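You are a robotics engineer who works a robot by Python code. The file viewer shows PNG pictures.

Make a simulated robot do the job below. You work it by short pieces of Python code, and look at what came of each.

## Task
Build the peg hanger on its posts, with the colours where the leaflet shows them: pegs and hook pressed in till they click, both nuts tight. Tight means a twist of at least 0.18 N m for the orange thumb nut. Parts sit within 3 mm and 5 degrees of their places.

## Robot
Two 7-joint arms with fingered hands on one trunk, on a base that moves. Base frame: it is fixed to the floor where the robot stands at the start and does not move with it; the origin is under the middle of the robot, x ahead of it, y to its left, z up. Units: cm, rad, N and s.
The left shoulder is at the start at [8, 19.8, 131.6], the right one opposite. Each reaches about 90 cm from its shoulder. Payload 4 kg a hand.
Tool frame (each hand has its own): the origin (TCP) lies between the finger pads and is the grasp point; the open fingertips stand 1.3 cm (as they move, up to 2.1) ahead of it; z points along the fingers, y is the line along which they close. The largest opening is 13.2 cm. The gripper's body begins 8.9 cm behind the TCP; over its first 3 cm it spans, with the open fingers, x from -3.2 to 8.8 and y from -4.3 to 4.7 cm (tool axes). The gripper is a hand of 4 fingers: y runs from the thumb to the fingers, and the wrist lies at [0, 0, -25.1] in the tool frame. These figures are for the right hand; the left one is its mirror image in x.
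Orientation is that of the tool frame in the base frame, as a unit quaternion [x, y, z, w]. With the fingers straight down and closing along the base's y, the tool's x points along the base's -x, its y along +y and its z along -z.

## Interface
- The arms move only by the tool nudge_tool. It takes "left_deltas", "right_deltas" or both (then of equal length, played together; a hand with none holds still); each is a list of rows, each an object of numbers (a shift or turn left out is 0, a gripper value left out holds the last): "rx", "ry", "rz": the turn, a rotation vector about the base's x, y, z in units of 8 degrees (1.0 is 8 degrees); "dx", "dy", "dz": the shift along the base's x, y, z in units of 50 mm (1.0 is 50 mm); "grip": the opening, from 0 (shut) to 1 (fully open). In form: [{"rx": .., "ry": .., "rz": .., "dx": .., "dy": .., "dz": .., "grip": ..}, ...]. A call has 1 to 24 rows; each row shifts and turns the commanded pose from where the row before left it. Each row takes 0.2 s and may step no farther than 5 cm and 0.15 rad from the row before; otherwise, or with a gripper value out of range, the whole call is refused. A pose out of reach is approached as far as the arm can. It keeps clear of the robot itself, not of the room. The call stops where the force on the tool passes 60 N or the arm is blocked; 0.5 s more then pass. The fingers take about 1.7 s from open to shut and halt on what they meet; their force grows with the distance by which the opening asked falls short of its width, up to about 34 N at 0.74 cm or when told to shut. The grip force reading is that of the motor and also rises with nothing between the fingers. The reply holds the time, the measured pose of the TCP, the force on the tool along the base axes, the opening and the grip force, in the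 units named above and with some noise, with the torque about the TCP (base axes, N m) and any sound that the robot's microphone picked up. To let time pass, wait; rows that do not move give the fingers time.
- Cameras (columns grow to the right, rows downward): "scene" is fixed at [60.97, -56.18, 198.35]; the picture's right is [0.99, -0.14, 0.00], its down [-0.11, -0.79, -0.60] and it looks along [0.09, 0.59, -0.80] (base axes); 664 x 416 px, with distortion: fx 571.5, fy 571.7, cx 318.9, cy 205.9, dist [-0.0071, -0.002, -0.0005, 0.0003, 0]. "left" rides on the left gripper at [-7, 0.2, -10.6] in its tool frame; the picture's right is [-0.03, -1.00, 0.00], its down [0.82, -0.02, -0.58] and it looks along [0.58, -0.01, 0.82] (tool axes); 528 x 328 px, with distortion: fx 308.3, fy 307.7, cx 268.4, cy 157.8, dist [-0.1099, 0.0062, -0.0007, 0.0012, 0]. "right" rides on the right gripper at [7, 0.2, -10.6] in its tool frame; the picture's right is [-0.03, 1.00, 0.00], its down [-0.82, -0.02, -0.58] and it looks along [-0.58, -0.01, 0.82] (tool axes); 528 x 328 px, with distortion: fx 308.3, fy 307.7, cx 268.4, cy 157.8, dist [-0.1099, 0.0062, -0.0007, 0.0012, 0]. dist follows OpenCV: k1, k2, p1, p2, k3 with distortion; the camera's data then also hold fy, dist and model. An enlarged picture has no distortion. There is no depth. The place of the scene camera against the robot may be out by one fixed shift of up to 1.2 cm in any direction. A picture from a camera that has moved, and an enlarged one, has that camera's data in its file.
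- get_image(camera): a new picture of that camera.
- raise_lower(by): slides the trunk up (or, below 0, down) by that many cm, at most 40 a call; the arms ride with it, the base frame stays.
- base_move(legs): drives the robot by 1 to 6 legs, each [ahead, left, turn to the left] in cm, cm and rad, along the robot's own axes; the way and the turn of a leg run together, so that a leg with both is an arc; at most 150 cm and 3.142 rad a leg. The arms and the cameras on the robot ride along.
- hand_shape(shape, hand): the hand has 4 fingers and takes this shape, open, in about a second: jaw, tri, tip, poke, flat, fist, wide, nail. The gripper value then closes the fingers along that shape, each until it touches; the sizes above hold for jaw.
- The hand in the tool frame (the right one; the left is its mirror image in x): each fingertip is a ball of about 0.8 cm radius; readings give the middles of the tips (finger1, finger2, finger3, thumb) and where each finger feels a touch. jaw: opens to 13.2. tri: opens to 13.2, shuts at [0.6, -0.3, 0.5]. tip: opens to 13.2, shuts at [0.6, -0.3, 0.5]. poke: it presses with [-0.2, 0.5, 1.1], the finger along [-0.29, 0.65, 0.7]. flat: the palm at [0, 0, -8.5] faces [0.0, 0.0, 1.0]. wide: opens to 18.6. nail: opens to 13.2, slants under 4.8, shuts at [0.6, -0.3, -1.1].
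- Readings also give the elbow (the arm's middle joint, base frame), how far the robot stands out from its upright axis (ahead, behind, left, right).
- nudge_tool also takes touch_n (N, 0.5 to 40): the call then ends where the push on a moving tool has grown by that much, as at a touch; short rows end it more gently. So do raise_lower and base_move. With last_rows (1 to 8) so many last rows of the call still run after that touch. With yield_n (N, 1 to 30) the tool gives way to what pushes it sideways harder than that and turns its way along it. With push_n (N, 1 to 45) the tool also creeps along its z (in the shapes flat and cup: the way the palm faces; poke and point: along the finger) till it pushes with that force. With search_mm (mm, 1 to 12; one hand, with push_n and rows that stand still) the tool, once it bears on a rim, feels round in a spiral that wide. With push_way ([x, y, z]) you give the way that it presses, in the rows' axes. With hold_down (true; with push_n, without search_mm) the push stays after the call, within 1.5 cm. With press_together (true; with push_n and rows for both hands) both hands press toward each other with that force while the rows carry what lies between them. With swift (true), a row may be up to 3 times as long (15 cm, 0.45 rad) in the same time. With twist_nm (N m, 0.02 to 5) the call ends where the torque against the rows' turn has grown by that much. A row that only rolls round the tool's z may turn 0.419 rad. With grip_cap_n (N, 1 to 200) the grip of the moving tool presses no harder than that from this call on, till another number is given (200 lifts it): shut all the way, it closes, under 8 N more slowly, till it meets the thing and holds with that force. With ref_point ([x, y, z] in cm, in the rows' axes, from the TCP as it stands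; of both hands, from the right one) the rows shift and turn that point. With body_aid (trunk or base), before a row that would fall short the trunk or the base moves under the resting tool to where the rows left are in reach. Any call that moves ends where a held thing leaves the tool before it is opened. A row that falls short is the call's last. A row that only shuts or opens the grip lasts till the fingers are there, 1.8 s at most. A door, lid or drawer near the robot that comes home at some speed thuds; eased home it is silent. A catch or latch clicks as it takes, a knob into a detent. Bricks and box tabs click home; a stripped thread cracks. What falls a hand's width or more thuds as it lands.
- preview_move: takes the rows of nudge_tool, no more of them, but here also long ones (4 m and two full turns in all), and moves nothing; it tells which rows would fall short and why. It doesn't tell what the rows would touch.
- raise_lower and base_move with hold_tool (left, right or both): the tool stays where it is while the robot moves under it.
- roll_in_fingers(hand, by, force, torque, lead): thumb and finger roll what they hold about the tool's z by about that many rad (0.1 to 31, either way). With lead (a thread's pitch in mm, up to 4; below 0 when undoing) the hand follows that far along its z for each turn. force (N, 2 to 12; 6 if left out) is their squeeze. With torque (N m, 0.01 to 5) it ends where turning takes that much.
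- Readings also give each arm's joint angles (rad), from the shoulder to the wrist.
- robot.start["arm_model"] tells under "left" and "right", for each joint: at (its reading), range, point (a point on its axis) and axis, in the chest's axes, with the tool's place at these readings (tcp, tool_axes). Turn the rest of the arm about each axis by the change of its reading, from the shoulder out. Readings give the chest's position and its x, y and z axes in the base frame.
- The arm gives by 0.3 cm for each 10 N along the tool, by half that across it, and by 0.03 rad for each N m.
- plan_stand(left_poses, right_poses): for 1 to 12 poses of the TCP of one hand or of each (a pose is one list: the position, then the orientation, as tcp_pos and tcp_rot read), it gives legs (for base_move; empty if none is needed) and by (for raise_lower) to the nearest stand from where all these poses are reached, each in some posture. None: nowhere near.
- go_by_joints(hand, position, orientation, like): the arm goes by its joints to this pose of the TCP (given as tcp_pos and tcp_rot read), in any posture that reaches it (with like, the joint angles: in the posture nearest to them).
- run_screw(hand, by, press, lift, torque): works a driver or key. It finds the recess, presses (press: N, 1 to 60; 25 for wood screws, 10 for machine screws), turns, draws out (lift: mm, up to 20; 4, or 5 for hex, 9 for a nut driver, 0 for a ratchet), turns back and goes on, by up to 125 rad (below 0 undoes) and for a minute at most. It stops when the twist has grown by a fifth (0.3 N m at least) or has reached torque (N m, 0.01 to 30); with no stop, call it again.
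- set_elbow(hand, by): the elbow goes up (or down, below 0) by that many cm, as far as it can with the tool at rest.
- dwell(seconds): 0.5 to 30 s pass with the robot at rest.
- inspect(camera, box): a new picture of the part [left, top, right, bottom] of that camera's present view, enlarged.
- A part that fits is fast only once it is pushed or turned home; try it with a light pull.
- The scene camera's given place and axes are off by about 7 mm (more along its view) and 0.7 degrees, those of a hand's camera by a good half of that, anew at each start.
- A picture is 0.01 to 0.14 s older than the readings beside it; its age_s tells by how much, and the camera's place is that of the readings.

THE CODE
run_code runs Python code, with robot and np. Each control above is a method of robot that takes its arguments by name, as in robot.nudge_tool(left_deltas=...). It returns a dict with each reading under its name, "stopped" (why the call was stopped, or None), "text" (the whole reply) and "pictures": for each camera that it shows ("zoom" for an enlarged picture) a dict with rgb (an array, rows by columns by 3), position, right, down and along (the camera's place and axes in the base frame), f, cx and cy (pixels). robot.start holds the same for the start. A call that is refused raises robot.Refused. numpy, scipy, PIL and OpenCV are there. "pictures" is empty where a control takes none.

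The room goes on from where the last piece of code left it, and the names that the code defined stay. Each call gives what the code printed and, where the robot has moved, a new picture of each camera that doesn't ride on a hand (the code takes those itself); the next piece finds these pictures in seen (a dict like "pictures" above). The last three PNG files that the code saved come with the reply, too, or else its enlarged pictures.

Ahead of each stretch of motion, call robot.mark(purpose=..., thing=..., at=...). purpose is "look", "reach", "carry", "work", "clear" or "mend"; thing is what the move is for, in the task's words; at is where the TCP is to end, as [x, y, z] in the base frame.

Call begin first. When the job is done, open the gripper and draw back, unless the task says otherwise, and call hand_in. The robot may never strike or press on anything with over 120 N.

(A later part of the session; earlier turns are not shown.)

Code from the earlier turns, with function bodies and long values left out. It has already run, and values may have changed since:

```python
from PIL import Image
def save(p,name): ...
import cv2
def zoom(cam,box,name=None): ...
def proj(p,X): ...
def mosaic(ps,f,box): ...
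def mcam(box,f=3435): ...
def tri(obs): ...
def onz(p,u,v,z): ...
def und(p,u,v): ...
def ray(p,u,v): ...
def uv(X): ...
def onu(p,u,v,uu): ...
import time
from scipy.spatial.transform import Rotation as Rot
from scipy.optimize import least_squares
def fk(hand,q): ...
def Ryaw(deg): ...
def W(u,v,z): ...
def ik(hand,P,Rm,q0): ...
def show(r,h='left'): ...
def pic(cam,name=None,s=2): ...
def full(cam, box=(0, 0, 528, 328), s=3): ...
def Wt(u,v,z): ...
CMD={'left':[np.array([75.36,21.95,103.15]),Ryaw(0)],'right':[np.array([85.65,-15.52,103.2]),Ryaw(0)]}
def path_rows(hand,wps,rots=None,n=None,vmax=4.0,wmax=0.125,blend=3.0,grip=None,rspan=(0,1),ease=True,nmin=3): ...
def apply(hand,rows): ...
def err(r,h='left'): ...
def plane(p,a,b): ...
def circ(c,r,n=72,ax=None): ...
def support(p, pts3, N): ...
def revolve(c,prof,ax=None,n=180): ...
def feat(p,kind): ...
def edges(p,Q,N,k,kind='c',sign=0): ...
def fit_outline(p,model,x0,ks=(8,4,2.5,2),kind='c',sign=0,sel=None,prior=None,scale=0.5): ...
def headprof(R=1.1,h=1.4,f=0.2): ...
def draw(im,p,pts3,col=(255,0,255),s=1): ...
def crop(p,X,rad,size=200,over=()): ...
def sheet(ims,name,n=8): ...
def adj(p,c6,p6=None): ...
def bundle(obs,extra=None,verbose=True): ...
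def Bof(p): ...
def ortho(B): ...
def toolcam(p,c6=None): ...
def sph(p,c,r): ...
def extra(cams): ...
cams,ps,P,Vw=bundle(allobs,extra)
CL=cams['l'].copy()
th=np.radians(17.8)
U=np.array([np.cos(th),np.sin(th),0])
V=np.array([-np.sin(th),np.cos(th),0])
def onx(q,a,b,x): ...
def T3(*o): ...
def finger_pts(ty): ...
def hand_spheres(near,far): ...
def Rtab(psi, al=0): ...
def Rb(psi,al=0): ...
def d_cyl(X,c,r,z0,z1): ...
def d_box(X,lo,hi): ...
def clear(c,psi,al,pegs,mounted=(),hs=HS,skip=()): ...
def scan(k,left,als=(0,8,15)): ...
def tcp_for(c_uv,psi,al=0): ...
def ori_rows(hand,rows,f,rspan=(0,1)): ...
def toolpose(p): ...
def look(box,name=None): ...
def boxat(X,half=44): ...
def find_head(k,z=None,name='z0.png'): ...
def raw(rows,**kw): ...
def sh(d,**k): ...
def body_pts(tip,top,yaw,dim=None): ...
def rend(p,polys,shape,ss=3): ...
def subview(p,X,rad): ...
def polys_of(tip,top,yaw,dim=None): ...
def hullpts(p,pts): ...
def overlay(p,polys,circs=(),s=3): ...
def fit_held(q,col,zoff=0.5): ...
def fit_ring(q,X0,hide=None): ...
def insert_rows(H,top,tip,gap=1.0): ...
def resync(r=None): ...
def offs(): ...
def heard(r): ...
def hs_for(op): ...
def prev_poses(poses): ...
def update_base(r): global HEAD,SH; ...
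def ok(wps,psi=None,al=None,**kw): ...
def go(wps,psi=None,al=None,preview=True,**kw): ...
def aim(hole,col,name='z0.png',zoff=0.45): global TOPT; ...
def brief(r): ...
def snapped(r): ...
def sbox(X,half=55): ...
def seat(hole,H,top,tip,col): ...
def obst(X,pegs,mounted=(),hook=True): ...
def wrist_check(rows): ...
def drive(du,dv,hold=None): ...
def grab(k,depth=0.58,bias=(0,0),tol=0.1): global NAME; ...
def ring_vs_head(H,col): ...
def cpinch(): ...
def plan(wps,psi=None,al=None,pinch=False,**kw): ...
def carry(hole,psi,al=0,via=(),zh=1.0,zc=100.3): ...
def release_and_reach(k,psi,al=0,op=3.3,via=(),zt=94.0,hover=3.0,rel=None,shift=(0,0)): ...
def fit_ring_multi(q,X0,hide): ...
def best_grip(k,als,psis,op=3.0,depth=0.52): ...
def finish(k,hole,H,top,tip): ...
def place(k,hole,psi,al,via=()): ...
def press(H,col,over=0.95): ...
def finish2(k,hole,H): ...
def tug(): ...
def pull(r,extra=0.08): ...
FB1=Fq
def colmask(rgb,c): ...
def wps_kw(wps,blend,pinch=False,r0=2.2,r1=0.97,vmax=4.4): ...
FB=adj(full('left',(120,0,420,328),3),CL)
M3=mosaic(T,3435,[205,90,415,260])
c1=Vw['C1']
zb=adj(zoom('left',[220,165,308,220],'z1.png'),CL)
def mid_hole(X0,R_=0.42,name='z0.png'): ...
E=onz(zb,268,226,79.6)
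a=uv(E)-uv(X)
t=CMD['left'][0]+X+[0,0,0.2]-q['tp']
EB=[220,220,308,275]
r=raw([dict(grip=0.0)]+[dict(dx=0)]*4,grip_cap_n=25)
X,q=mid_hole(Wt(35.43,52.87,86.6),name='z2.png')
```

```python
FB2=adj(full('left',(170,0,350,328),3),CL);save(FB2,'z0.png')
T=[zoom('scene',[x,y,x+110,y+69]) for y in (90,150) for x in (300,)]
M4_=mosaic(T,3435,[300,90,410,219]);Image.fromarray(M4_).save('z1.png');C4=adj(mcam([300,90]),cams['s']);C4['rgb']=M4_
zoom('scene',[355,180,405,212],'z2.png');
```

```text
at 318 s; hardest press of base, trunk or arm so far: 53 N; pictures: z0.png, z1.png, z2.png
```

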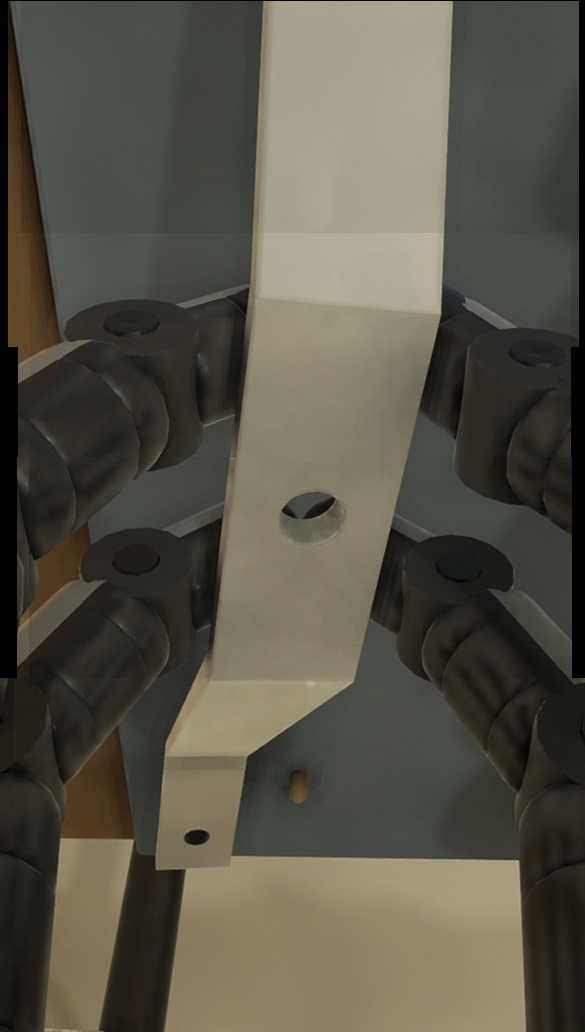

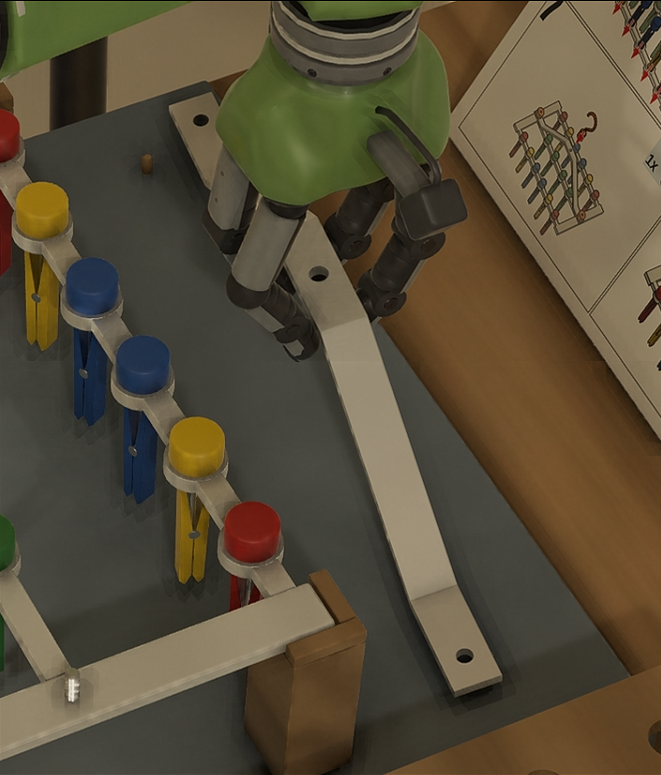

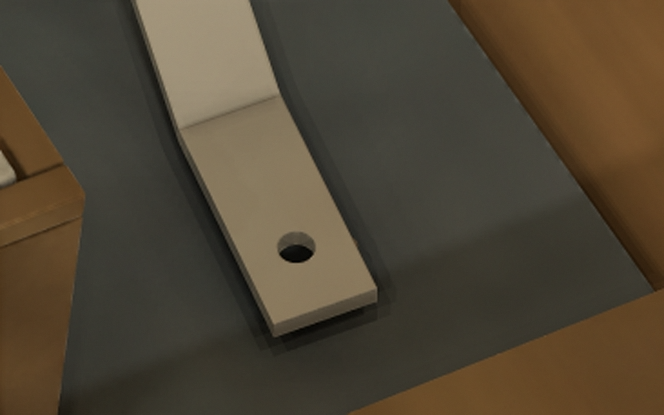

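```python
# bridge model: x across (toward +u), y along (toward +v), z up; origin at the top of the middle hole
BM=dict(mid=(0,0,0),L=(0,16.5,-7),R=(0,-16.5,-7),fn_p=(1.1,-3,0),fn_m=(-1.1,-3,0),ff_p=(1.1,3,0),ff_m=(-1.1,3,0),eL_p=(1.1,17.95,-7),eL_m=(-1.1,17.95,-7),eR_p=(1.1,-17.95,-7),eR_m=(-1.1,-17.95,-7),kL_p=(1.1,12.9,-7),kL_m=(-1.1,12.9,-7),kR_p=(1.1,-12.9,-7),kR_m=(-1.1,-12.9,-7))
RT=Rot.from_euler('z',th)
def bpose(obs,x0):
    def pt(x,n): return Wt(*x[:3])+(RT*Rot.from_rotvec(np.radians(x[3:]))).apply(BM[n])
    s=least_squares(lambda x:np.concatenate([(proj(c,pt(x,n))-[a,b])*w for c,n,a,b,w in obs]),x0,loss='soft_l1',f_scale=2)
    print('pose',s.x,'res',s.fun.round(1).tolist());print('   L',uv(pt(s.x,'L')),'R',uv(pt(s.x,'R')));return s.x
print('before');xb0=bpose([(FB,'mid',492,287,1),(FB,'fn_p',437,130,1),(FB,'fn_m',556,133,1),(FB,'ff_p',440,416,1),(FB,'ff_m',538,419,1),(FB,'eL_p',450,670,1),(FB,'eL_m',509,671,1),(FB,'kL_p',450,565,1),(FB,'kL_m',514,566,1),(c1,'mid',888,289,1),(c1,'R',1057,659,1),(c1,'L',718,162,1),(c1,'eR_p',1096,677,1),(c1,'eR_m',1051,692,1)],[35.4,52.9,86.6,0,0,0])
print('now');xb=bpose([(FB2,'mid',313,517,1),(FB2,'fn_p',257,297,1),(FB2,'fn_m',440,316,1),(FB2,'ff_p',212,679,1),(FB2,'ff_m',353,683,1),(FB2,'L',197,837,1),(FB2,'eL_p',157,869,1),(FB2,'eL_m',230,866,1),(FB2,'kL_p',168,756,1),(FB2,'kL_m',247,755,1),(C4,'mid',319,273,1),(C4,'L',200,120,1),(C4,'R',464,656,1),(C4,'eR_p',501,677,1),(C4,'eR_m',454,692,1),(C4,'kR_p',455,585,1),(C4,'kR_m',411,601,1)],[35.4,52.9,87.6,0,0,0])
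print(uv(toolpose(pic('left'))[0]))
```

```text
before
pose [35.43 52.85 86.65  0.22 -0.01 -0.03] res [0.3, -0.3, 0.2, 0.4, 0.1, 0.7, -0.8, -1.7, 0.2, -2.4, 0.4, -0.3, -0.3, -0.1, 0.5, -0.0, 0.1, 0.3, 0.3, 0.3, -0.4, -0.8, 0.2, -3.1, -0.4, -2.9, -0.1, -0.4]
   L [35.44 69.38 79.72] R [35.42 36.38 79.59]
now
pose [35.27 52.67 87.92  1.31 -8.21 -7.22] res [-0.3, -0.1, -0.9, 0.9, 0.7, -1.8, -1.2, -0.7, 1.5, -4.1, 0.7, 0.8, -0.1, 0.4, 0.5, 0.6, -1.0, -0.9, 1.5, -0.9, -1.0, 0.2, 4.5, -2.9, -0.6, -1.2, -0.6, -4.1, -2.0, -2.2, 0.9, -3.3, -2.6, -2.8]
   L [38.32 69.13 81.52] R [34.24 36.4  80.47]
[35.4  52.72 86.67]
at 318 s; hardest press of base, trunk or arm so far: 53 N; pictures: none, as the robot has not moved
```

```python
tp,tR=toolpose(pic('left'));CMD['left']=[0.5*(tp+np.array(r['left_tcp_pos'])),Rot.from_quat(r['left_tcp_rot'])]
robot.mark(purpose='mend',thing='bridge',at=list(CMD['left'][0]+[0,0,3]))
r=raw([sh([0,0,0.3]),sh([0,0,0.6]),sh([0,0,0.8],grip=0.0),sh([0,0,0.7]),sh([0,0,0.4]),sh([0,0,0.2]),dict(dx=0),dict(dx=0)],grip_cap_n=10);brief(r);print(r['left_fingertips'],r.get('left_touch'),heard(r))
time.sleep(1.5)
FB2=adj(full('left',(170,0,350,328),3),CL);save(FB2,'z0.png')
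T=[zoom('scene',[x,y,x+110,y+69]) for y in (90,150) for x in (300,)]
M4_=mosaic(T,3435,[300,90,410,219]);Image.fromarray(M4_).save('z1.png');C4=adj(mcam([300,90]),cams['s']);C4['rgb']=M4_
```

```text
{'stopped': None, 'clock': 319.8, 'tcp_pos': [86.89, 45.46, 89.86], 'force': [0.4, 0.0, -0.1], 'ft_torque': [0.0, 0.03, -0.02], 'finger_gap': 0.3, 'grasp_force': 10.0}
[[-1.78, 0.07, 0.35], [1.77, 0.65, 0.46], [1.79, -0.52, 0.5], [-1.93, -1.13, 0.36]] None []
at 320 s; hardest press of base, trunk or arm so far: 53 N; pictures: scene, z0.png, z1.png
```

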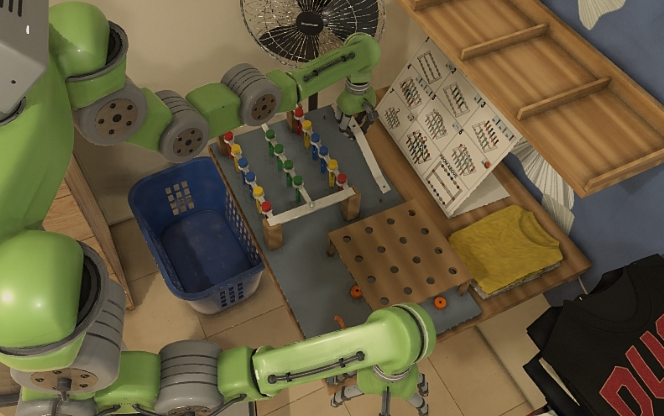

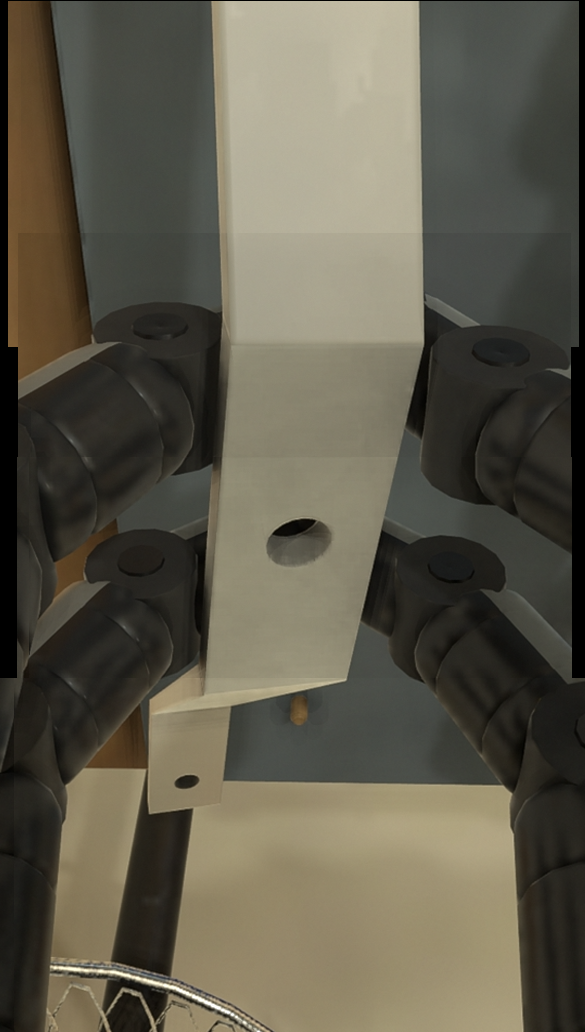

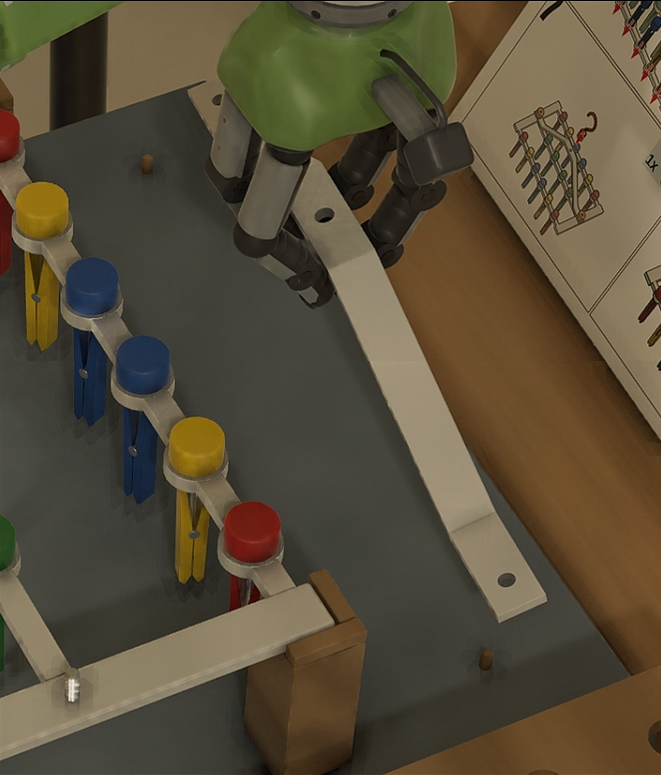

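```python
xb=bpose([(FB2,'mid',299,541,1),(FB2,'fn_p',232,345,1),(FB2,'fn_m',423,343,1),(FB2,'ff_p',204,696,1),(FB2,'ff_m',347,680,1),(FB2,'L',187,781,1),(FB2,'eL_p',150,813,1),(FB2,'eL_m',220,803,1),(FB2,'kL_p',154,714,1),(C4,'mid',324,215,1),(C4,'L',217,100,1),(C4,'R',506,580,1),(C4,'eR_p',547,599,1),(C4,'eR_m',500,618,1),(C4,'kR_p',495,514,1),(C4,'kR_m',450,535,1)],[35.4,52.9,91,0,-15,0])
print(uv(toolpose(pic('left'))[0]))
```

```text
pose [ 35.31  52.92  91.43  -5.5  -13.88  -5.16] res [0.2, 0.4, -1.8, -0.9, 0.4, -2.0, 0.7, -2.0, -0.1, -2.2, 0.6, 1.0, 0.1, 0.5, 1.4, 0.1, -2.5, -0.8, -2.5, -2.6, 0.3, -3.7, 0.1, -4.8, -2.0, -10.8, -3.5, -7.4, -0.6, -8.6, -3.1, -7.7]
   L [38.61 68.53 83.28] R [35.3  35.82 86.05]
[35.27 52.87 89.76]
at 320 s; hardest press of base, trunk or arm so far: 53 N; pictures: none, as the robot has not moved
```

```python
r=robot.dwell(seconds=1.0);print(r['clock'],r['left_fingertips'])
old=M4_.copy()
FB2=adj(full('left',(170,0,350,328),3),CL);save(FB2,'z0.png')
T=[zoom('scene',[x,y,x+110,y+69]) for y in (90,150) for x in (300,)]
M4_=mosaic(T,3435,[300,90,410,219]);Image.fromarray(M4_).save('z1.png');C4=adj(mcam([300,90]),cams['s']);C4['rgb']=M4_
```

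```text
320.8 [[-1.78, 0.07, 0.35], [1.77, 0.65, 0.46], [1.79, -0.52, 0.5], [-1.93, -1.13, 0.36]]
at 321 s; hardest press of base, trunk or arm so far: 53 N; pictures: scene, z0.png, z1.png
```

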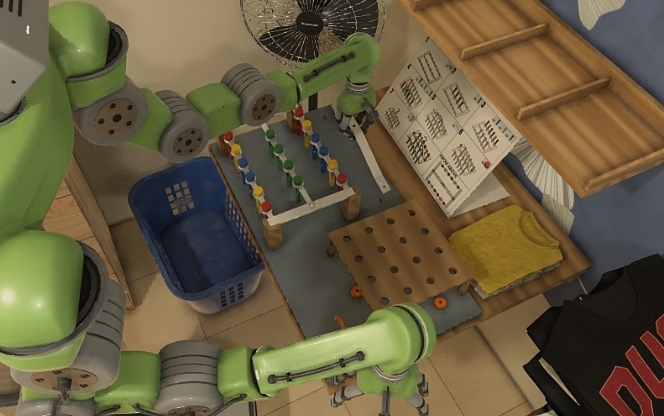

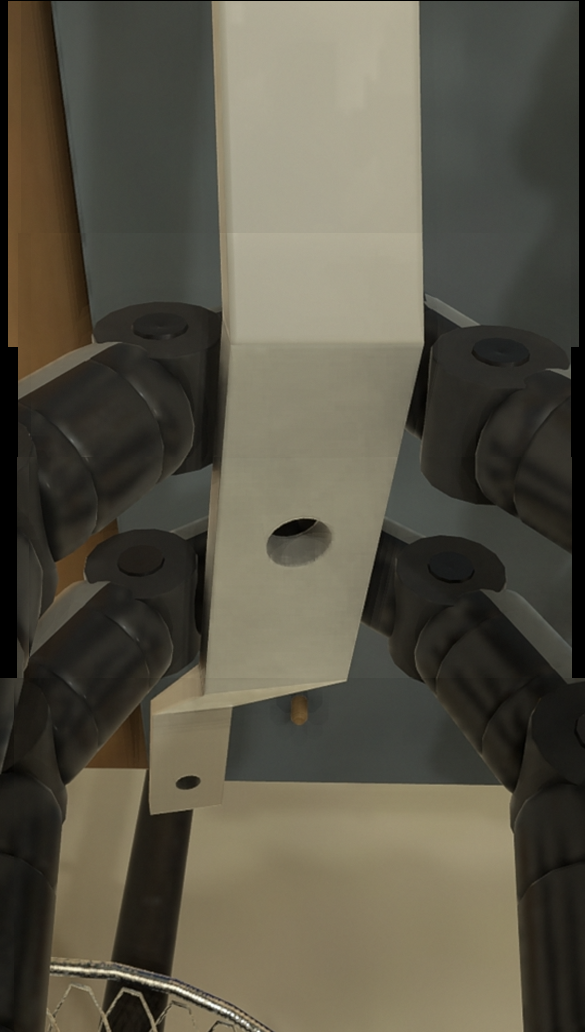

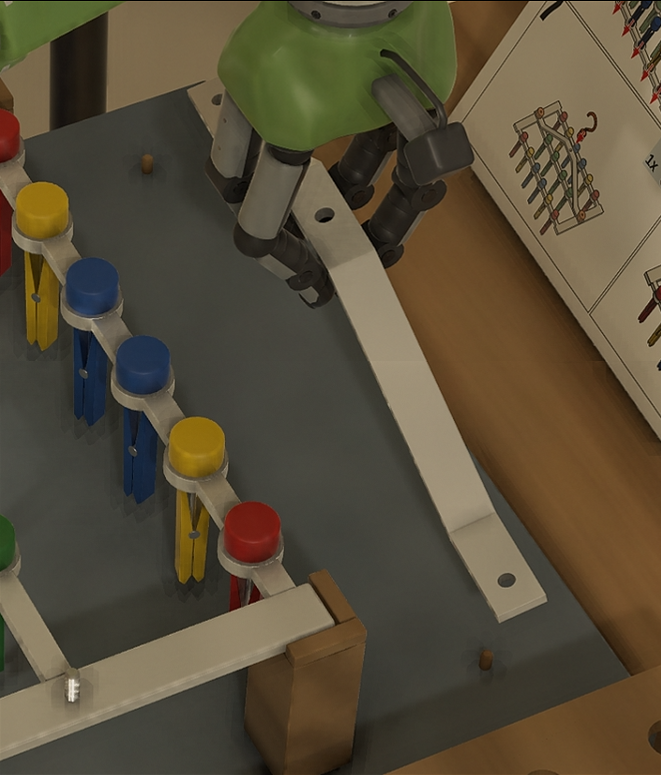

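```python
def ref_rows(ref_t,wps,rotv=None,rspan=(0,1),blend=2.0,vmax=2.2,nmin=3,grip=None):
    """rows that lead the tool point ref_t through wps while the tool turns by rotv (base axes)"""
    keep=CMD['left'][0].copy();CMD['left'][0]=keep+CMD['left'][1].apply(ref_t)
    try: rows=path_rows('left',wps,rots=rotv,rspan=rspan,blend=blend,vmax=vmax,nmin=nmin,grip=grip)
    finally: CMD['left'][0]=keep
    Rr=CMD['left'][1]
    for w in rows:
        Rn=Rot.from_rotvec(np.radians(8*np.array([w['rx'],w['ry'],w['rz']])))*Rr;d=(Rr.apply(ref_t)-Rn.apply(ref_t))/5;Rr=Rn
        w['dx']+=float(d[0]);w['dy']+=float(d[1]);w['dz']+=float(d[2])
    return rows
def run(rows,**kw):
    m,far=wrist_check(rows);t=robot.preview_move(left_deltas=rows)['text'].split('\n')[0]
    if m<0 or 'every row' not in t: raise RuntimeError(f'{m:.1f} {t}')
    r=raw(rows,**kw)
    if heard(r) or 'leant' in r['text']: print([l for l in r['text'].split('\n') if 'leant' in l or 'heard' in l])
    if r['stopped']:
        print('STOP',r['stopped']);tp,tR=toolpose(pic('left'));CMD['left']=[0.5*(tp+np.array(r['left_tcp_pos'])),tR]
    return r
xb=np.array([35.31,52.92,91.45,-5.9,-13.9,-5.1])
tp,tR=toolpose(pic('left'));MT=tR.inv().apply(Wt(*xb[:3])-tp);print(MT)
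rv=RT.apply(-np.radians(xb[3:]));m0=CMD['left'][0]+CMD['left'][1].apply(MT)
rows=ref_rows(MT,[np.r_[m0[:2],101.0],Wt(15.6,52.7,100.6),Wt(15.6,52.7,98.7)],rv,rspan=(0.22,0.85),blend=[2,1.5],vmax=1.7);print(len(rows))
robot.mark(purpose='carry',thing='bridge',at=list(Wt(15.6,52.7,95)))
r=run(rows);brief(r);print(r['left_joint angles'],r['left_fingertips'])
time.sleep(1.0)
def bridge_pics():
    global FB2,C4
    FB2=adj(full('left',(170,0,350,328),3),CL);save(FB2,'z0.png')
    T=[zoom('scene',[x,y,x+110,y+69]) for y in (90,150) for x in (235,)]
    M4_=mosaic(T,3435,[235,90,345,219]);Image.fromarray(M4_).save('z1.png');C4=adj(mcam([235,90]),cams['s']);C4['rgb']=M4_
bridge_pics()
```

```text
[ 0.05  0.03 -1.69]
20
{'stopped': None, 'clock': 325.2, 'tcp_pos': [67.57, 39.19, 97.19], 'force': [1.4, -0.3, 0.1], 'ft_torque': [0.0, 0.02, 0.0], 'finger_gap': 0.29, 'grasp_force': 10.2}
[0.59, -0.241, 1.662, 0.307, 0.84, -2.525, 0.768] [[-1.78, 0.07, 0.35], [1.77, 0.65, 0.46], [1.79, -0.52, 0.5], [-1.93, -1.13, 0.36]]
at 325 s; hardest press of base, trunk or arm so far: 53 N; pictures: scene, z0.png, z1.png
```

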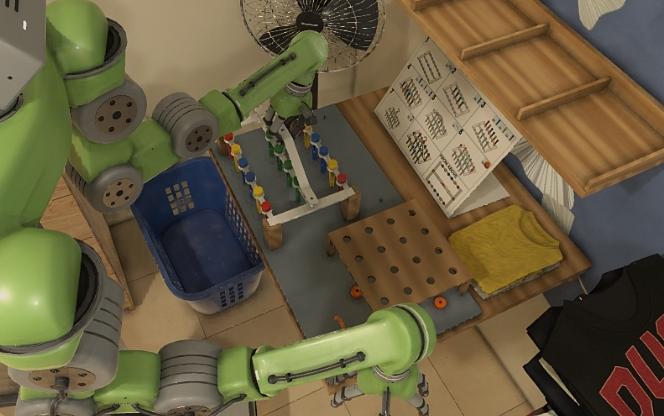

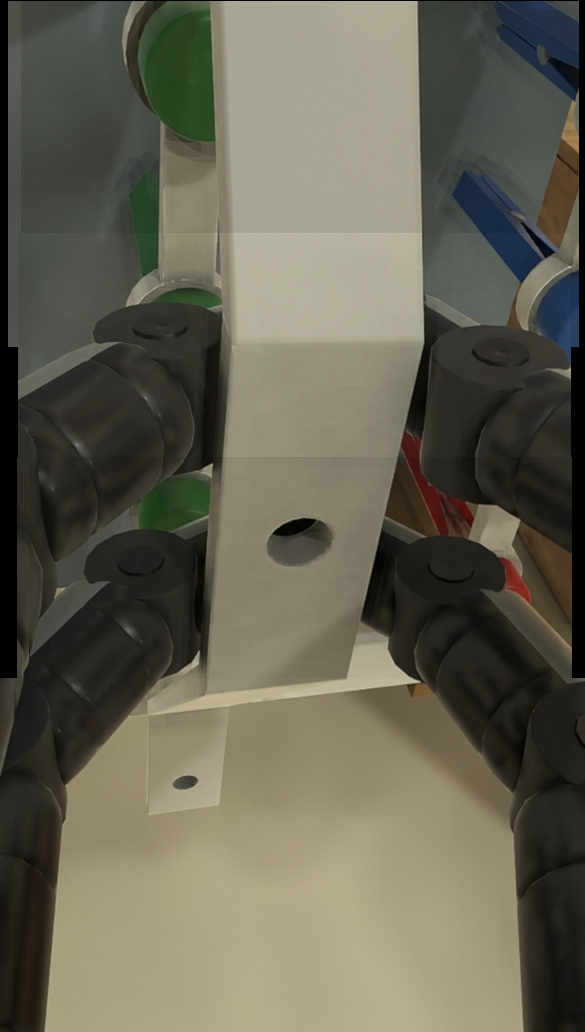

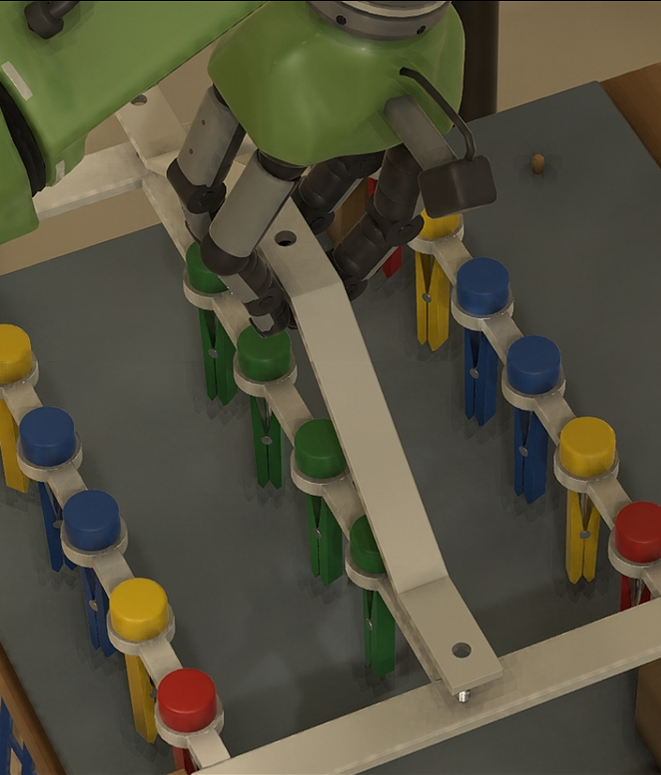

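```python
C3=adj(mcam([205,90]),cams['s']);C3['rgb']=M3;C3.pop('_fg',None);C3.pop('_fc',None)
ims=[]
for v_ in (36.2,69.15):
    X=Wt(15.6,v_,88.55)
    ims.append(crop(C3,X+[0,0,.7],1.6,500,[revolve(X,[(0.3,0),(0.3,1.4),(0.2,1.5)])]))
for n,px in (('R',(461,650)),('L',(139,99))):
    X=onz(C4,*px,91.7);ims.append(crop(C4,X,2.2,500,[circ(X,.35)]));print(n,uv(X))
sheet(ims,'z0.png',2)
ze=look([200,215,288,270],'z1.png');zm=look([225,140,313,195],'z2.png')
```

```text
R [15.44 36.13 91.7 ]
L [15.66 69.29 91.7 ]
at 325 s; hardest press of base, trunk or arm so far: 53 N; pictures: z0.png, z1.png, z2.png
```

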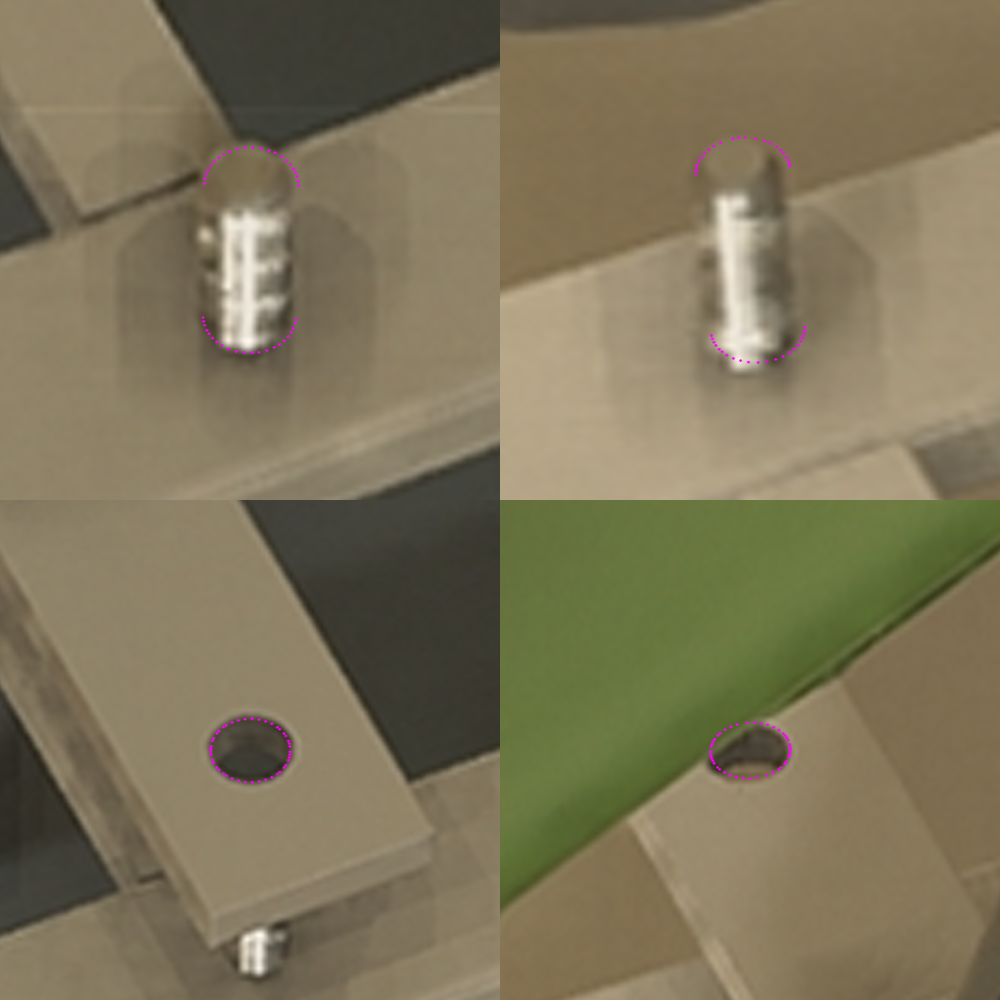

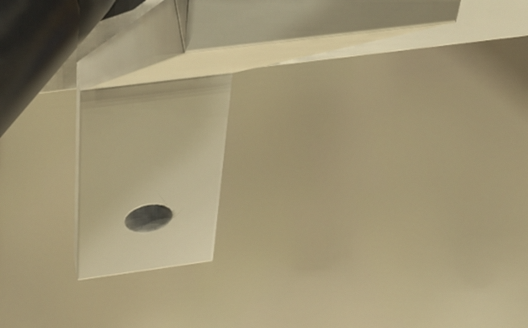

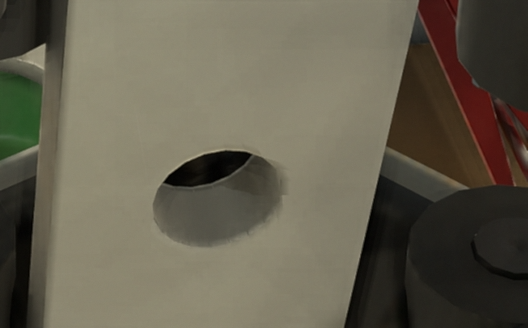

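```python
def hole_px(c,px,z,R_=0.36):
    X=onz(c,*px,z);x,ql=fit_outline(c,lambda y:circ([y[0],y[1],z],y[2],180),[X[0],X[1],R_],ks=(3,2,1.5),kind='g',sign=1,prior=np.array([0,0,20]));return proj(c,[x[0],x[1],z])
def bpose2(hobs,sobs,x0,sig=(0.07,0.0025)):
    def pt(x,n): return Wt(*x[:3])+(RT*Rot.from_rotvec(np.radians(x[3:6]))).apply(BM[n])
    def f(x):
        res=[(proj(adj(c,np.zeros(6),x[6:12]),pt(x,n))-[a,b])*w for c,n,a,b,w in hobs]+[(proj(c,pt(x,n))-[a,b])*w for c,n,a,b,w in sobs]
        return np.concatenate(res+[x[6:9]/sig[1],x[9:12]/sig[0]])
    s=least_squares(f,np.r_[x0,np.zeros(6)],loss='soft_l1',f_scale=2,x_scale='jac');x=s.x
    print('pose',x[:6],'cam',np.degrees(x[6:9]),x[9:],'\n res',s.fun.round(1).tolist());L_,R_=uv(pt(x,'L')),uv(pt(x,'R'));print('   L',L_,'R',R_);return x[:6],L_,R_
pR=hole_px(C4,(461,650),91.7);pM=hole_px(C4,(285,238),98.7,0.43);pL=np.array([138.8,99.3]);print(pR,pM)
hobs=[(ze,'L',149,218,.7),(ze,'eL_p',79,279,.4),(ze,'eL_m',212,261,.4),(ze,'ff_p',187,50,.3),(ze,'ff_m',458,21,.3),(zm,'mid',218,198,.5),(FB2,'fn_p',232,345,.6),(FB2,'fn_m',422,342,.6)]
xb,L_,R_=bpose2(hobs,[(C4,'R',*pR,2),(C4,'mid',*pM,2),(C4,'L',*pL,1.5),(C4,'eR_p',503.7,670,.4),(C4,'eR_m',452.3,689,.4)],[15.6,52.7,98.7,0,0,0])
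print('as it lay on its pins:')
pR0=hole_px(c1,(1057,659),79.6);print(pR0)
bpose2([(FB,'mid',492,287,1),(FB,'fn_p',437,130,.6),(FB,'fn_m',556,133,.6),(FB,'ff_p',440,416,.6),(FB,'ff_m',538,419,.6),(zb,'eL_p',209,285,.4),(zb,'eL_m',324,286,.4),(zb,'L',268,228,.7)],[(c1,'mid',*hole_px(c1,(888,289),86.6,.43),2),(c1,'R',1057,659.3,2),(c1,'L',718,162.3,1.5)],[35.4,52.9,86.6,0,0,0]);
```

```text
[461.1 649.7] [285.09 237.83]
pose [15.55 52.6  98.79  0.23  0.15 -0.26] cam [-0.08 -0.03 -0.03] [ 0.1  -0.09 -0.03] 
 res [0.3, 0.5, -0.6, -0.1, 0.6, -0.7, -0.8, -0.1, -0.7, -0.3, -0.2, 0.1, -0.3, -0.4, 1.3, 0.1, 0.0, -0.5, -0.3, 1.0, 0.1, -0.4, -0.2, -1.1, -0.4, -1.0, -0.6, -0.2, -0.2, 1.5, -1.2, -0.4]
   L [15.6  69.13 91.86] R [15.45 36.13 91.72]
as it lay on its pins:
[1056.69  658.03]
pose [35.35 52.72 86.78 -0.2   0.29 -0.07] cam [-0.14  0.04  0.03] [-0.03 -0.06 -0.02] 
 res [0.2, 0.4, -0.2, -0.2, 0.5, 0.1, -0.9, -0.3, 0.2, -0.5, -0.0, -0.9, 0.1, -0.2, 0.1, 0.5, 0.4, 1.2, -0.3, -1.0, -0.0, -0.5, -1.0, 0.3, 0.2, -0.5, -0.8, -0.4]
   L [35.34 69.19 79.73] R [35.29 36.19 79.84]
at 325 s; hardest press of base, trunk or arm so far: 53 N; pictures: none, as the robot has not moved
```

```python
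SR=np.array([15.58,36.21]);SL=np.array([15.55,69.15])
tp,tR=toolpose(pic('left'));MT=tR.inv().apply(Wt(*xb[:3])-tp)
def bmove(d,rv=(0,0,0),n=3,**kw):
    m0=CMD['left'][0]+CMD['left'][1].apply(MT)
    return run(ref_rows(MT,[m0+d[0]*U+d[1]*V+[0,0,d[2]]],RT.apply(np.radians(rv)),nmin=n,vmax=0.5),**kw)
def bmeasure(z0):
    global C4
    T=[zoom('scene',[x,y,x+110,y+69]) for y in (90,150) for x in (235,)]
    M4_=mosaic(T,3435,[235,90,345,219]);C4=adj(mcam([235,90]),cams['s']);C4['rgb']=M4_
    ze=look([200,215,288,270]);out={};ims=[]
    for n,c_,dz,R_ in (('R',SR,0,.36),('L',SL,0.1,.36),('mid',(SR+SL)/2,7.05,.43)):
        z=z0+dz;X=Wt(*c_,z)
        x,ql=fit_outline(C4,lambda y:circ([y[0],y[1],z],y[2],180),[X[0],X[1],R_],ks=(6,3,2,1.5),kind='g',sign=1,prior=np.array([0,0,40]))
        Xf=np.array([x[0],x[1],z]);out[n]=uv(Xf)[:2]-c_;print(n,'off',out[n],'q',round(ql,2),end=' | ');ims.append(crop(C4,X,2.0,400,[circ(Xf,R_)]))
    ims.append(cv2.resize(ze['rgb'][0:328,0:328],(400,400)));sheet(ims,'z0.png',2);print()
    return out
robot.mark(purpose='carry',thing='bridge',at=list(CMD['left'][0]-[0,0,2.7]))
z_before=0.5*(tp[2]+r['left_tcp_pos'][2])
r=bmove([0.02,0,-0.85],(-0.2,0,0.31));brief(r)
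tp,tR=toolpose(pic('left'));dz=0.5*(tp[2]+r['left_tcp_pos'][2])-z_before;print(dz)
o=bmeasure(91.66+0.05+dz)
```

```text
{'stopped': None, 'clock': 326.1, 'tcp_pos': [67.43, 39.17, 96.44], 'force': [-0.2, -0.2, -0.9], 'ft_torque': [0.02, 0.02, 0.01], 'finger_gap': 0.29, 'grasp_force': 10.1}
-0.8042726034217083
R off [-0.26 -0.04] q 1.0 | L off [-0.05  0.02] q 0.84 | mid off [-0.11  0.01] q 1.0 |
at 326 s; hardest press of base, trunk or arm so far: 53 N; pictures: scene, z0.png
```

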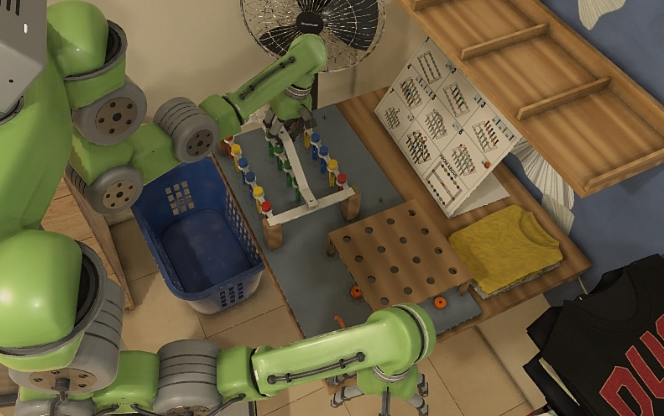

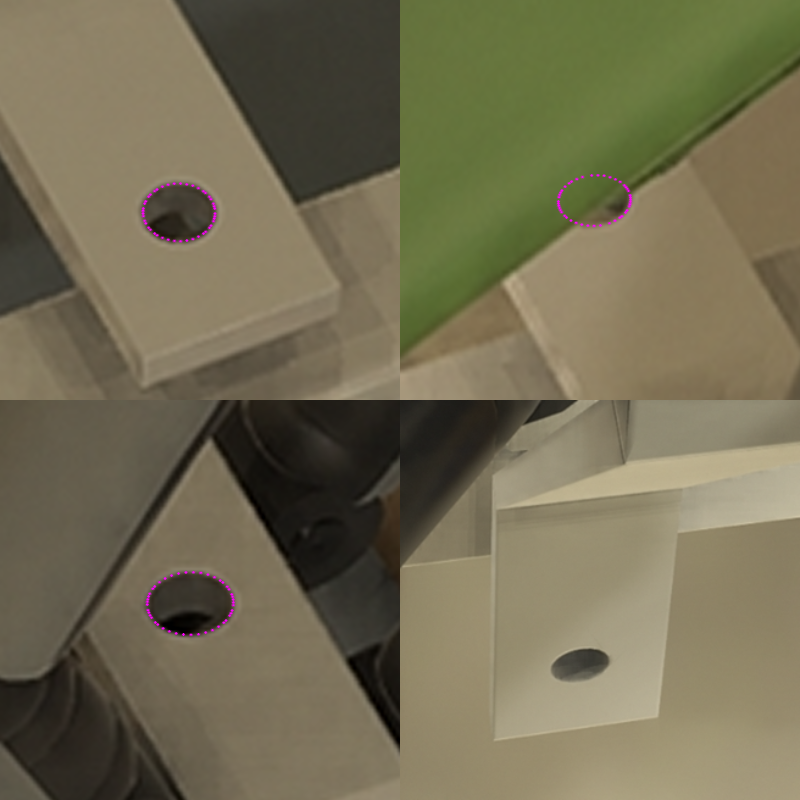

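```python
z_before=0.5*(tp[2]+r['left_tcp_pos'][2]);zfoot=91.71+dz
r=bmove([0.155,0.01,-0.05],(0,0,0.37),n=2);brief(r)
tp,tR=toolpose(pic('left'));print(0.5*(tp[2]+r['left_tcp_pos'][2])-z_before,tR.as_quat())
zfoot-=0.05;o=bmeasure(zfoot)
```

```text
{'stopped': None, 'clock': 326.7, 'tcp_pos': [67.64, 39.19, 96.21], 'force': [0.4, 0.7, -0.5], 'ft_torque': [-0.01, -0.02, -0.02], 'finger_gap': 0.29, 'grasp_force': 9.7}
-0.19915865768274443 [ 0.54  0.83 -0.07 -0.11]
R off [ 0.1  -0.08] q 1.0 | L off [-0.06 -0.15] q 0.58 | mid off [ 0.01 -0.06] q 1.0 |
at 327 s; hardest press of base, trunk or arm so far: 53 N; pictures: scene, z0.png
```

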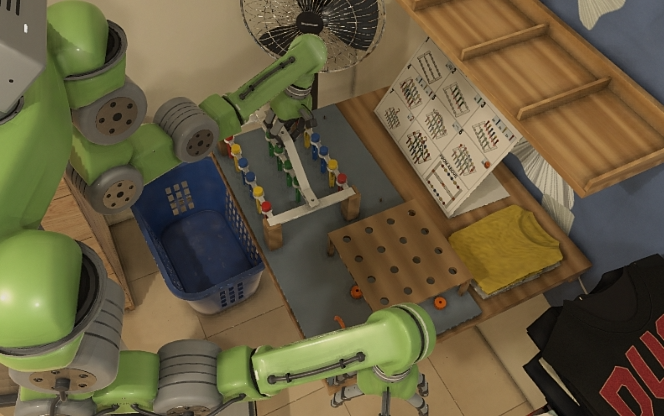

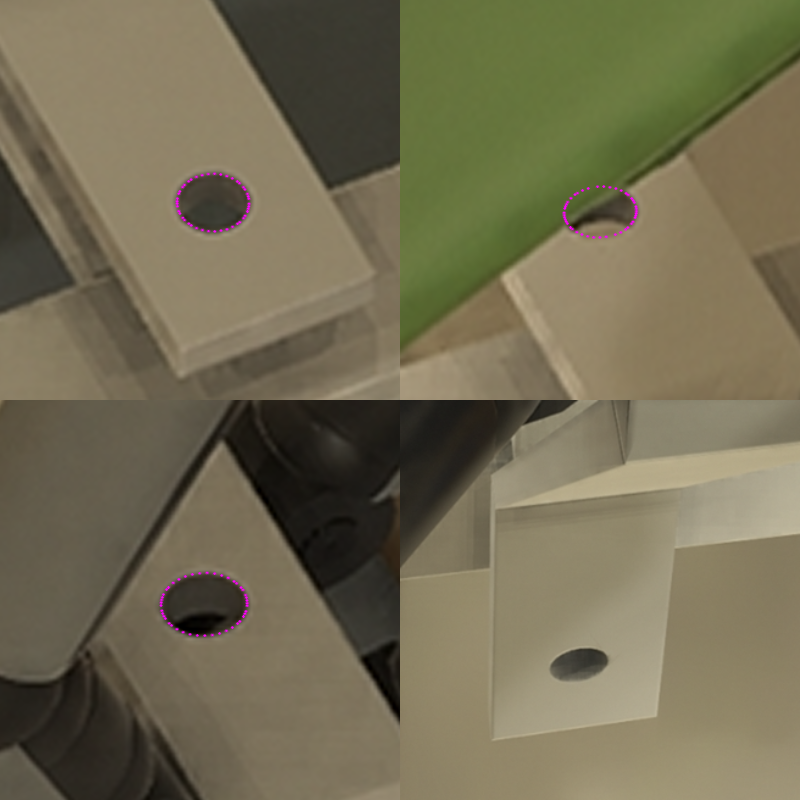

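```python
r=bmove([0.0,0.0,-0.7],(0,0,-0.28),n=3);brief(r)
zfoot-=0.8;o=bmeasure(zfoot)
```

```text
{'stopped': None, 'clock': 327.6, 'tcp_pos': [67.59, 39.22, 95.47], 'force': [-0.5, -0.5, -0.5], 'ft_torque': [-0.01, 0.01, 0.0], 'finger_gap': 0.29, 'grasp_force': 10.2}
R off [ 0.07 -0.07] q 0.9 | L off [-0.04 -0.12] q 0.5 | mid off [ 0.02 -0.05] q 1.0 |
at 328 s; hardest press of base, trunk or arm so far: 53 N; pictures: scene, z0.png
```

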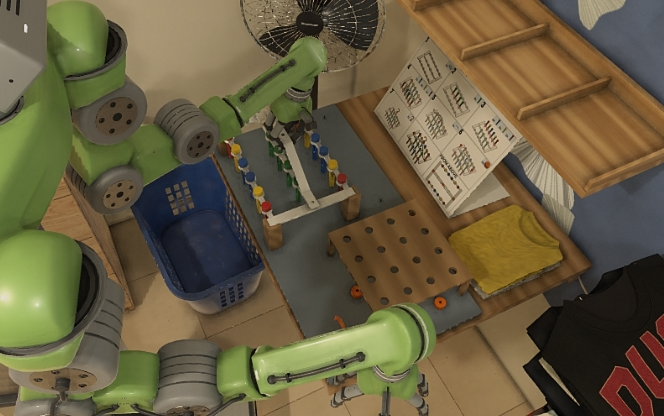

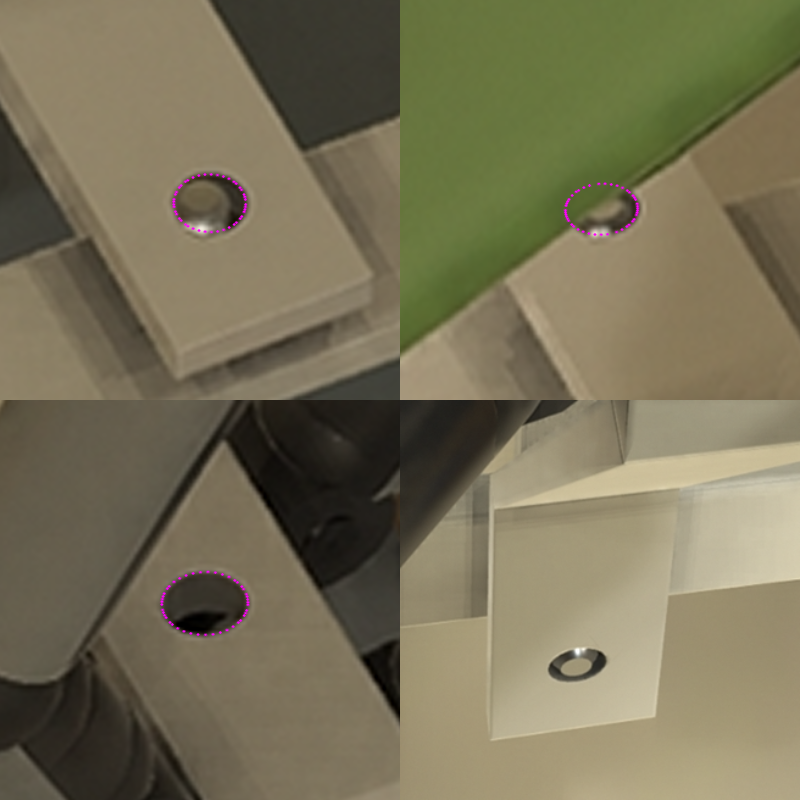

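```python
r=bmove([0.0,0.02,-1.7],(0,0,0),n=5);brief(r);print(r['left_fingertips'],r.get('left_touch'))
o=bmeasure(89.05)
zoom('scene',sbox(Wt(15.6,36.2,89),30),'z1.png');look([190,205,300,275],'z2.png');
```

```text
STOP stopped in row 6 (left hand): the held thing left the tool; the commanded pose is now the measured one
{'stopped': 'stopped in row 6 (left hand): the held thing left the tool; the commanded pose is now the measured one', 'clock': 329.2, 'tcp_pos': [67.54, 39.21, 94.14], 'force': [-0.7, 0.7, 0.0], 'ft_torque': [0.0, 0.0, 0.0], 'finger_gap': 0.0, 'grasp_force': 3.0}
[[-1.79, 0.44, 0.5], [1.79, 0.72, 0.66], [1.81, -0.57, 0.64], [-1.95, -0.96, 0.62]] None
R off [ 0.05 -0.07] q 0.82 | L off [ 0.06 -0.24] q 0.67 | mid off [ 0.05 -0.08] q 1.0 |
at 329 s; hardest press of base, trunk or arm so far: 53 N; pictures: scene, z0.png, z1.png, z2.png
```

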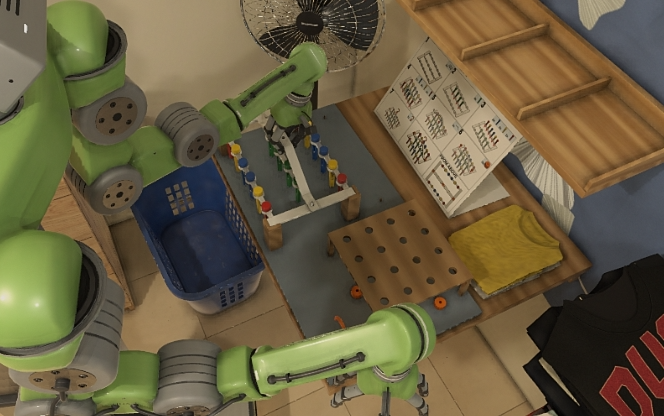

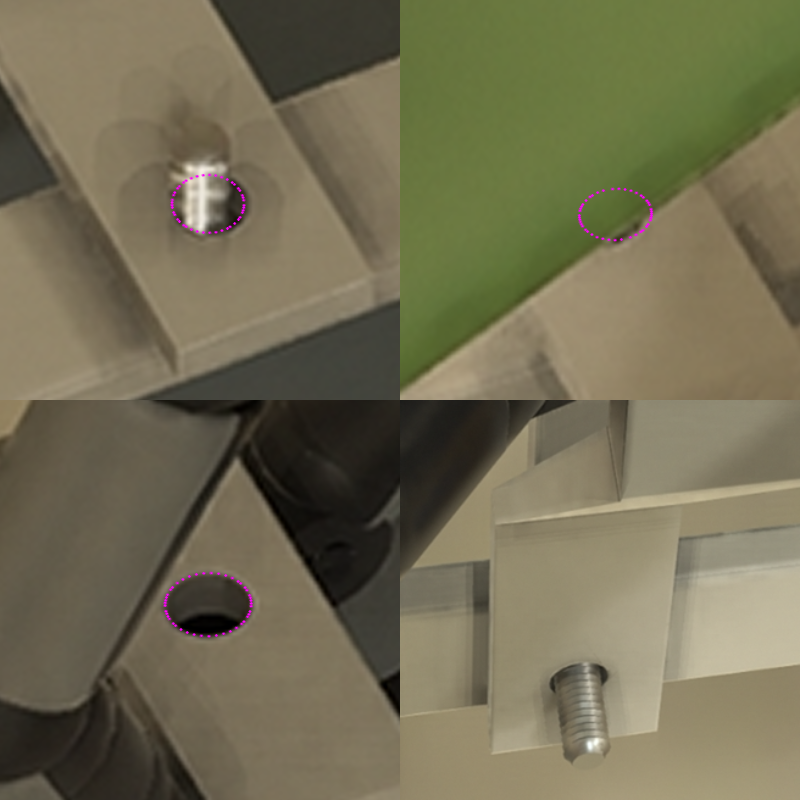

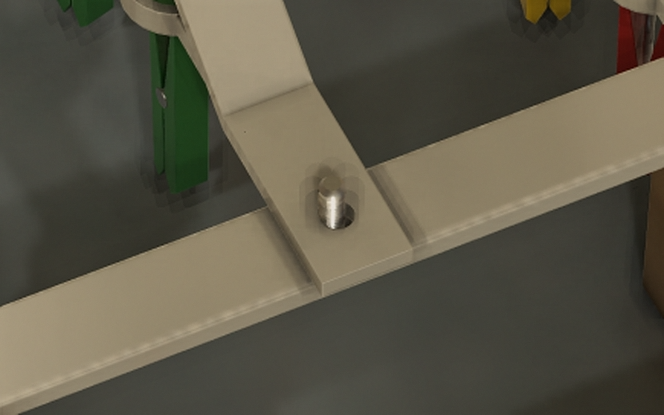

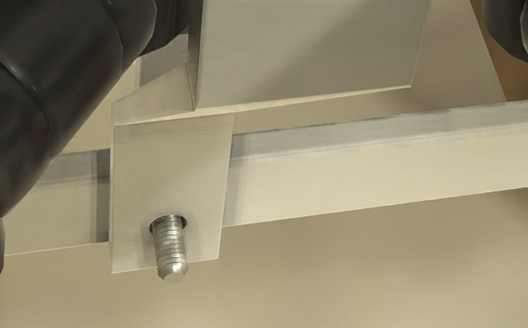

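```python
def nutprof(R_,h,f=0.08): return [(R_-f,0),(R_,-f),(R_,-h+f),(R_-f,-h)]
ims=[]
for n,vn in [('nut1','FR3'),('nut2','FR3'),('nut1','RB'),('nut2','C2')]:
    p=Vw[vn];X=P[n]
    x,ql=fit_outline(p,lambda y:revolve([y[0],y[1],X[2]],nutprof(y[2],y[3]),n=90),[X[0],X[1],1.38,1.5],ks=(6,3,2))
    print(n,vn,uv([x[0],x[1],X[2]]),x[2:],round(ql,2));ims.append(crop(p,X-[0,0,.7],2.4,350,[revolve([x[0],x[1],X[2]],nutprof(x[2],x[3]))]))
sheet(ims,'z0.png',4)
print('board corner top',uv(onz(Vw['FR3'],526,597,87.83)));a=onz(Vw['FR3'],526,597,87.83)
print('thickness',uv(onu(Vw['FR3'],400,632,uv(onz(Vw['FR3'],400,651,87.83))[0]+0.35)),uv(onz(Vw['FR3'],400,651,87.83)))
Image.fromarray(cv2.resize(Vw['FR3']['rgb'][520:720,420:720],None,fx=4,fy=4,interpolation=cv2.INTER_CUBIC)).save('z1.png')
print('mat edge',uv(onz(FB1,100,207,79.2)),uv(onz(FB1,900,227,79.2)),'board edge',uv(onz(FB1,150,127,87.85)),uv(onz(FB1,1000,151,87.85)))
```

```text
nut1 FR3 [17.14 15.34 80.65] [1.31 1.39] 0.96
nut2 FR3 [32.82  4.67 80.65] [1.32 1.38] 0.98
nut1 RB [17.12 15.33 80.65] [1.34 1.31] 0.96
nut2 C2 [32.83  4.7  80.65] [1.33 1.44] 1.0
board corner top [15.7   4.28 87.83]
thickness [21.11  4.48 86.88] [20.76  4.26 87.83]
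mat edge [10.17 -1.32 79.2 ] [31.22 -1.28 79.2 ] board edge [15.73  3.97 87.85] [28.99  3.97 87.85]
at 329 s; hardest press of base, trunk or arm so far: 53 N; pictures: z0.png, z1.png
```

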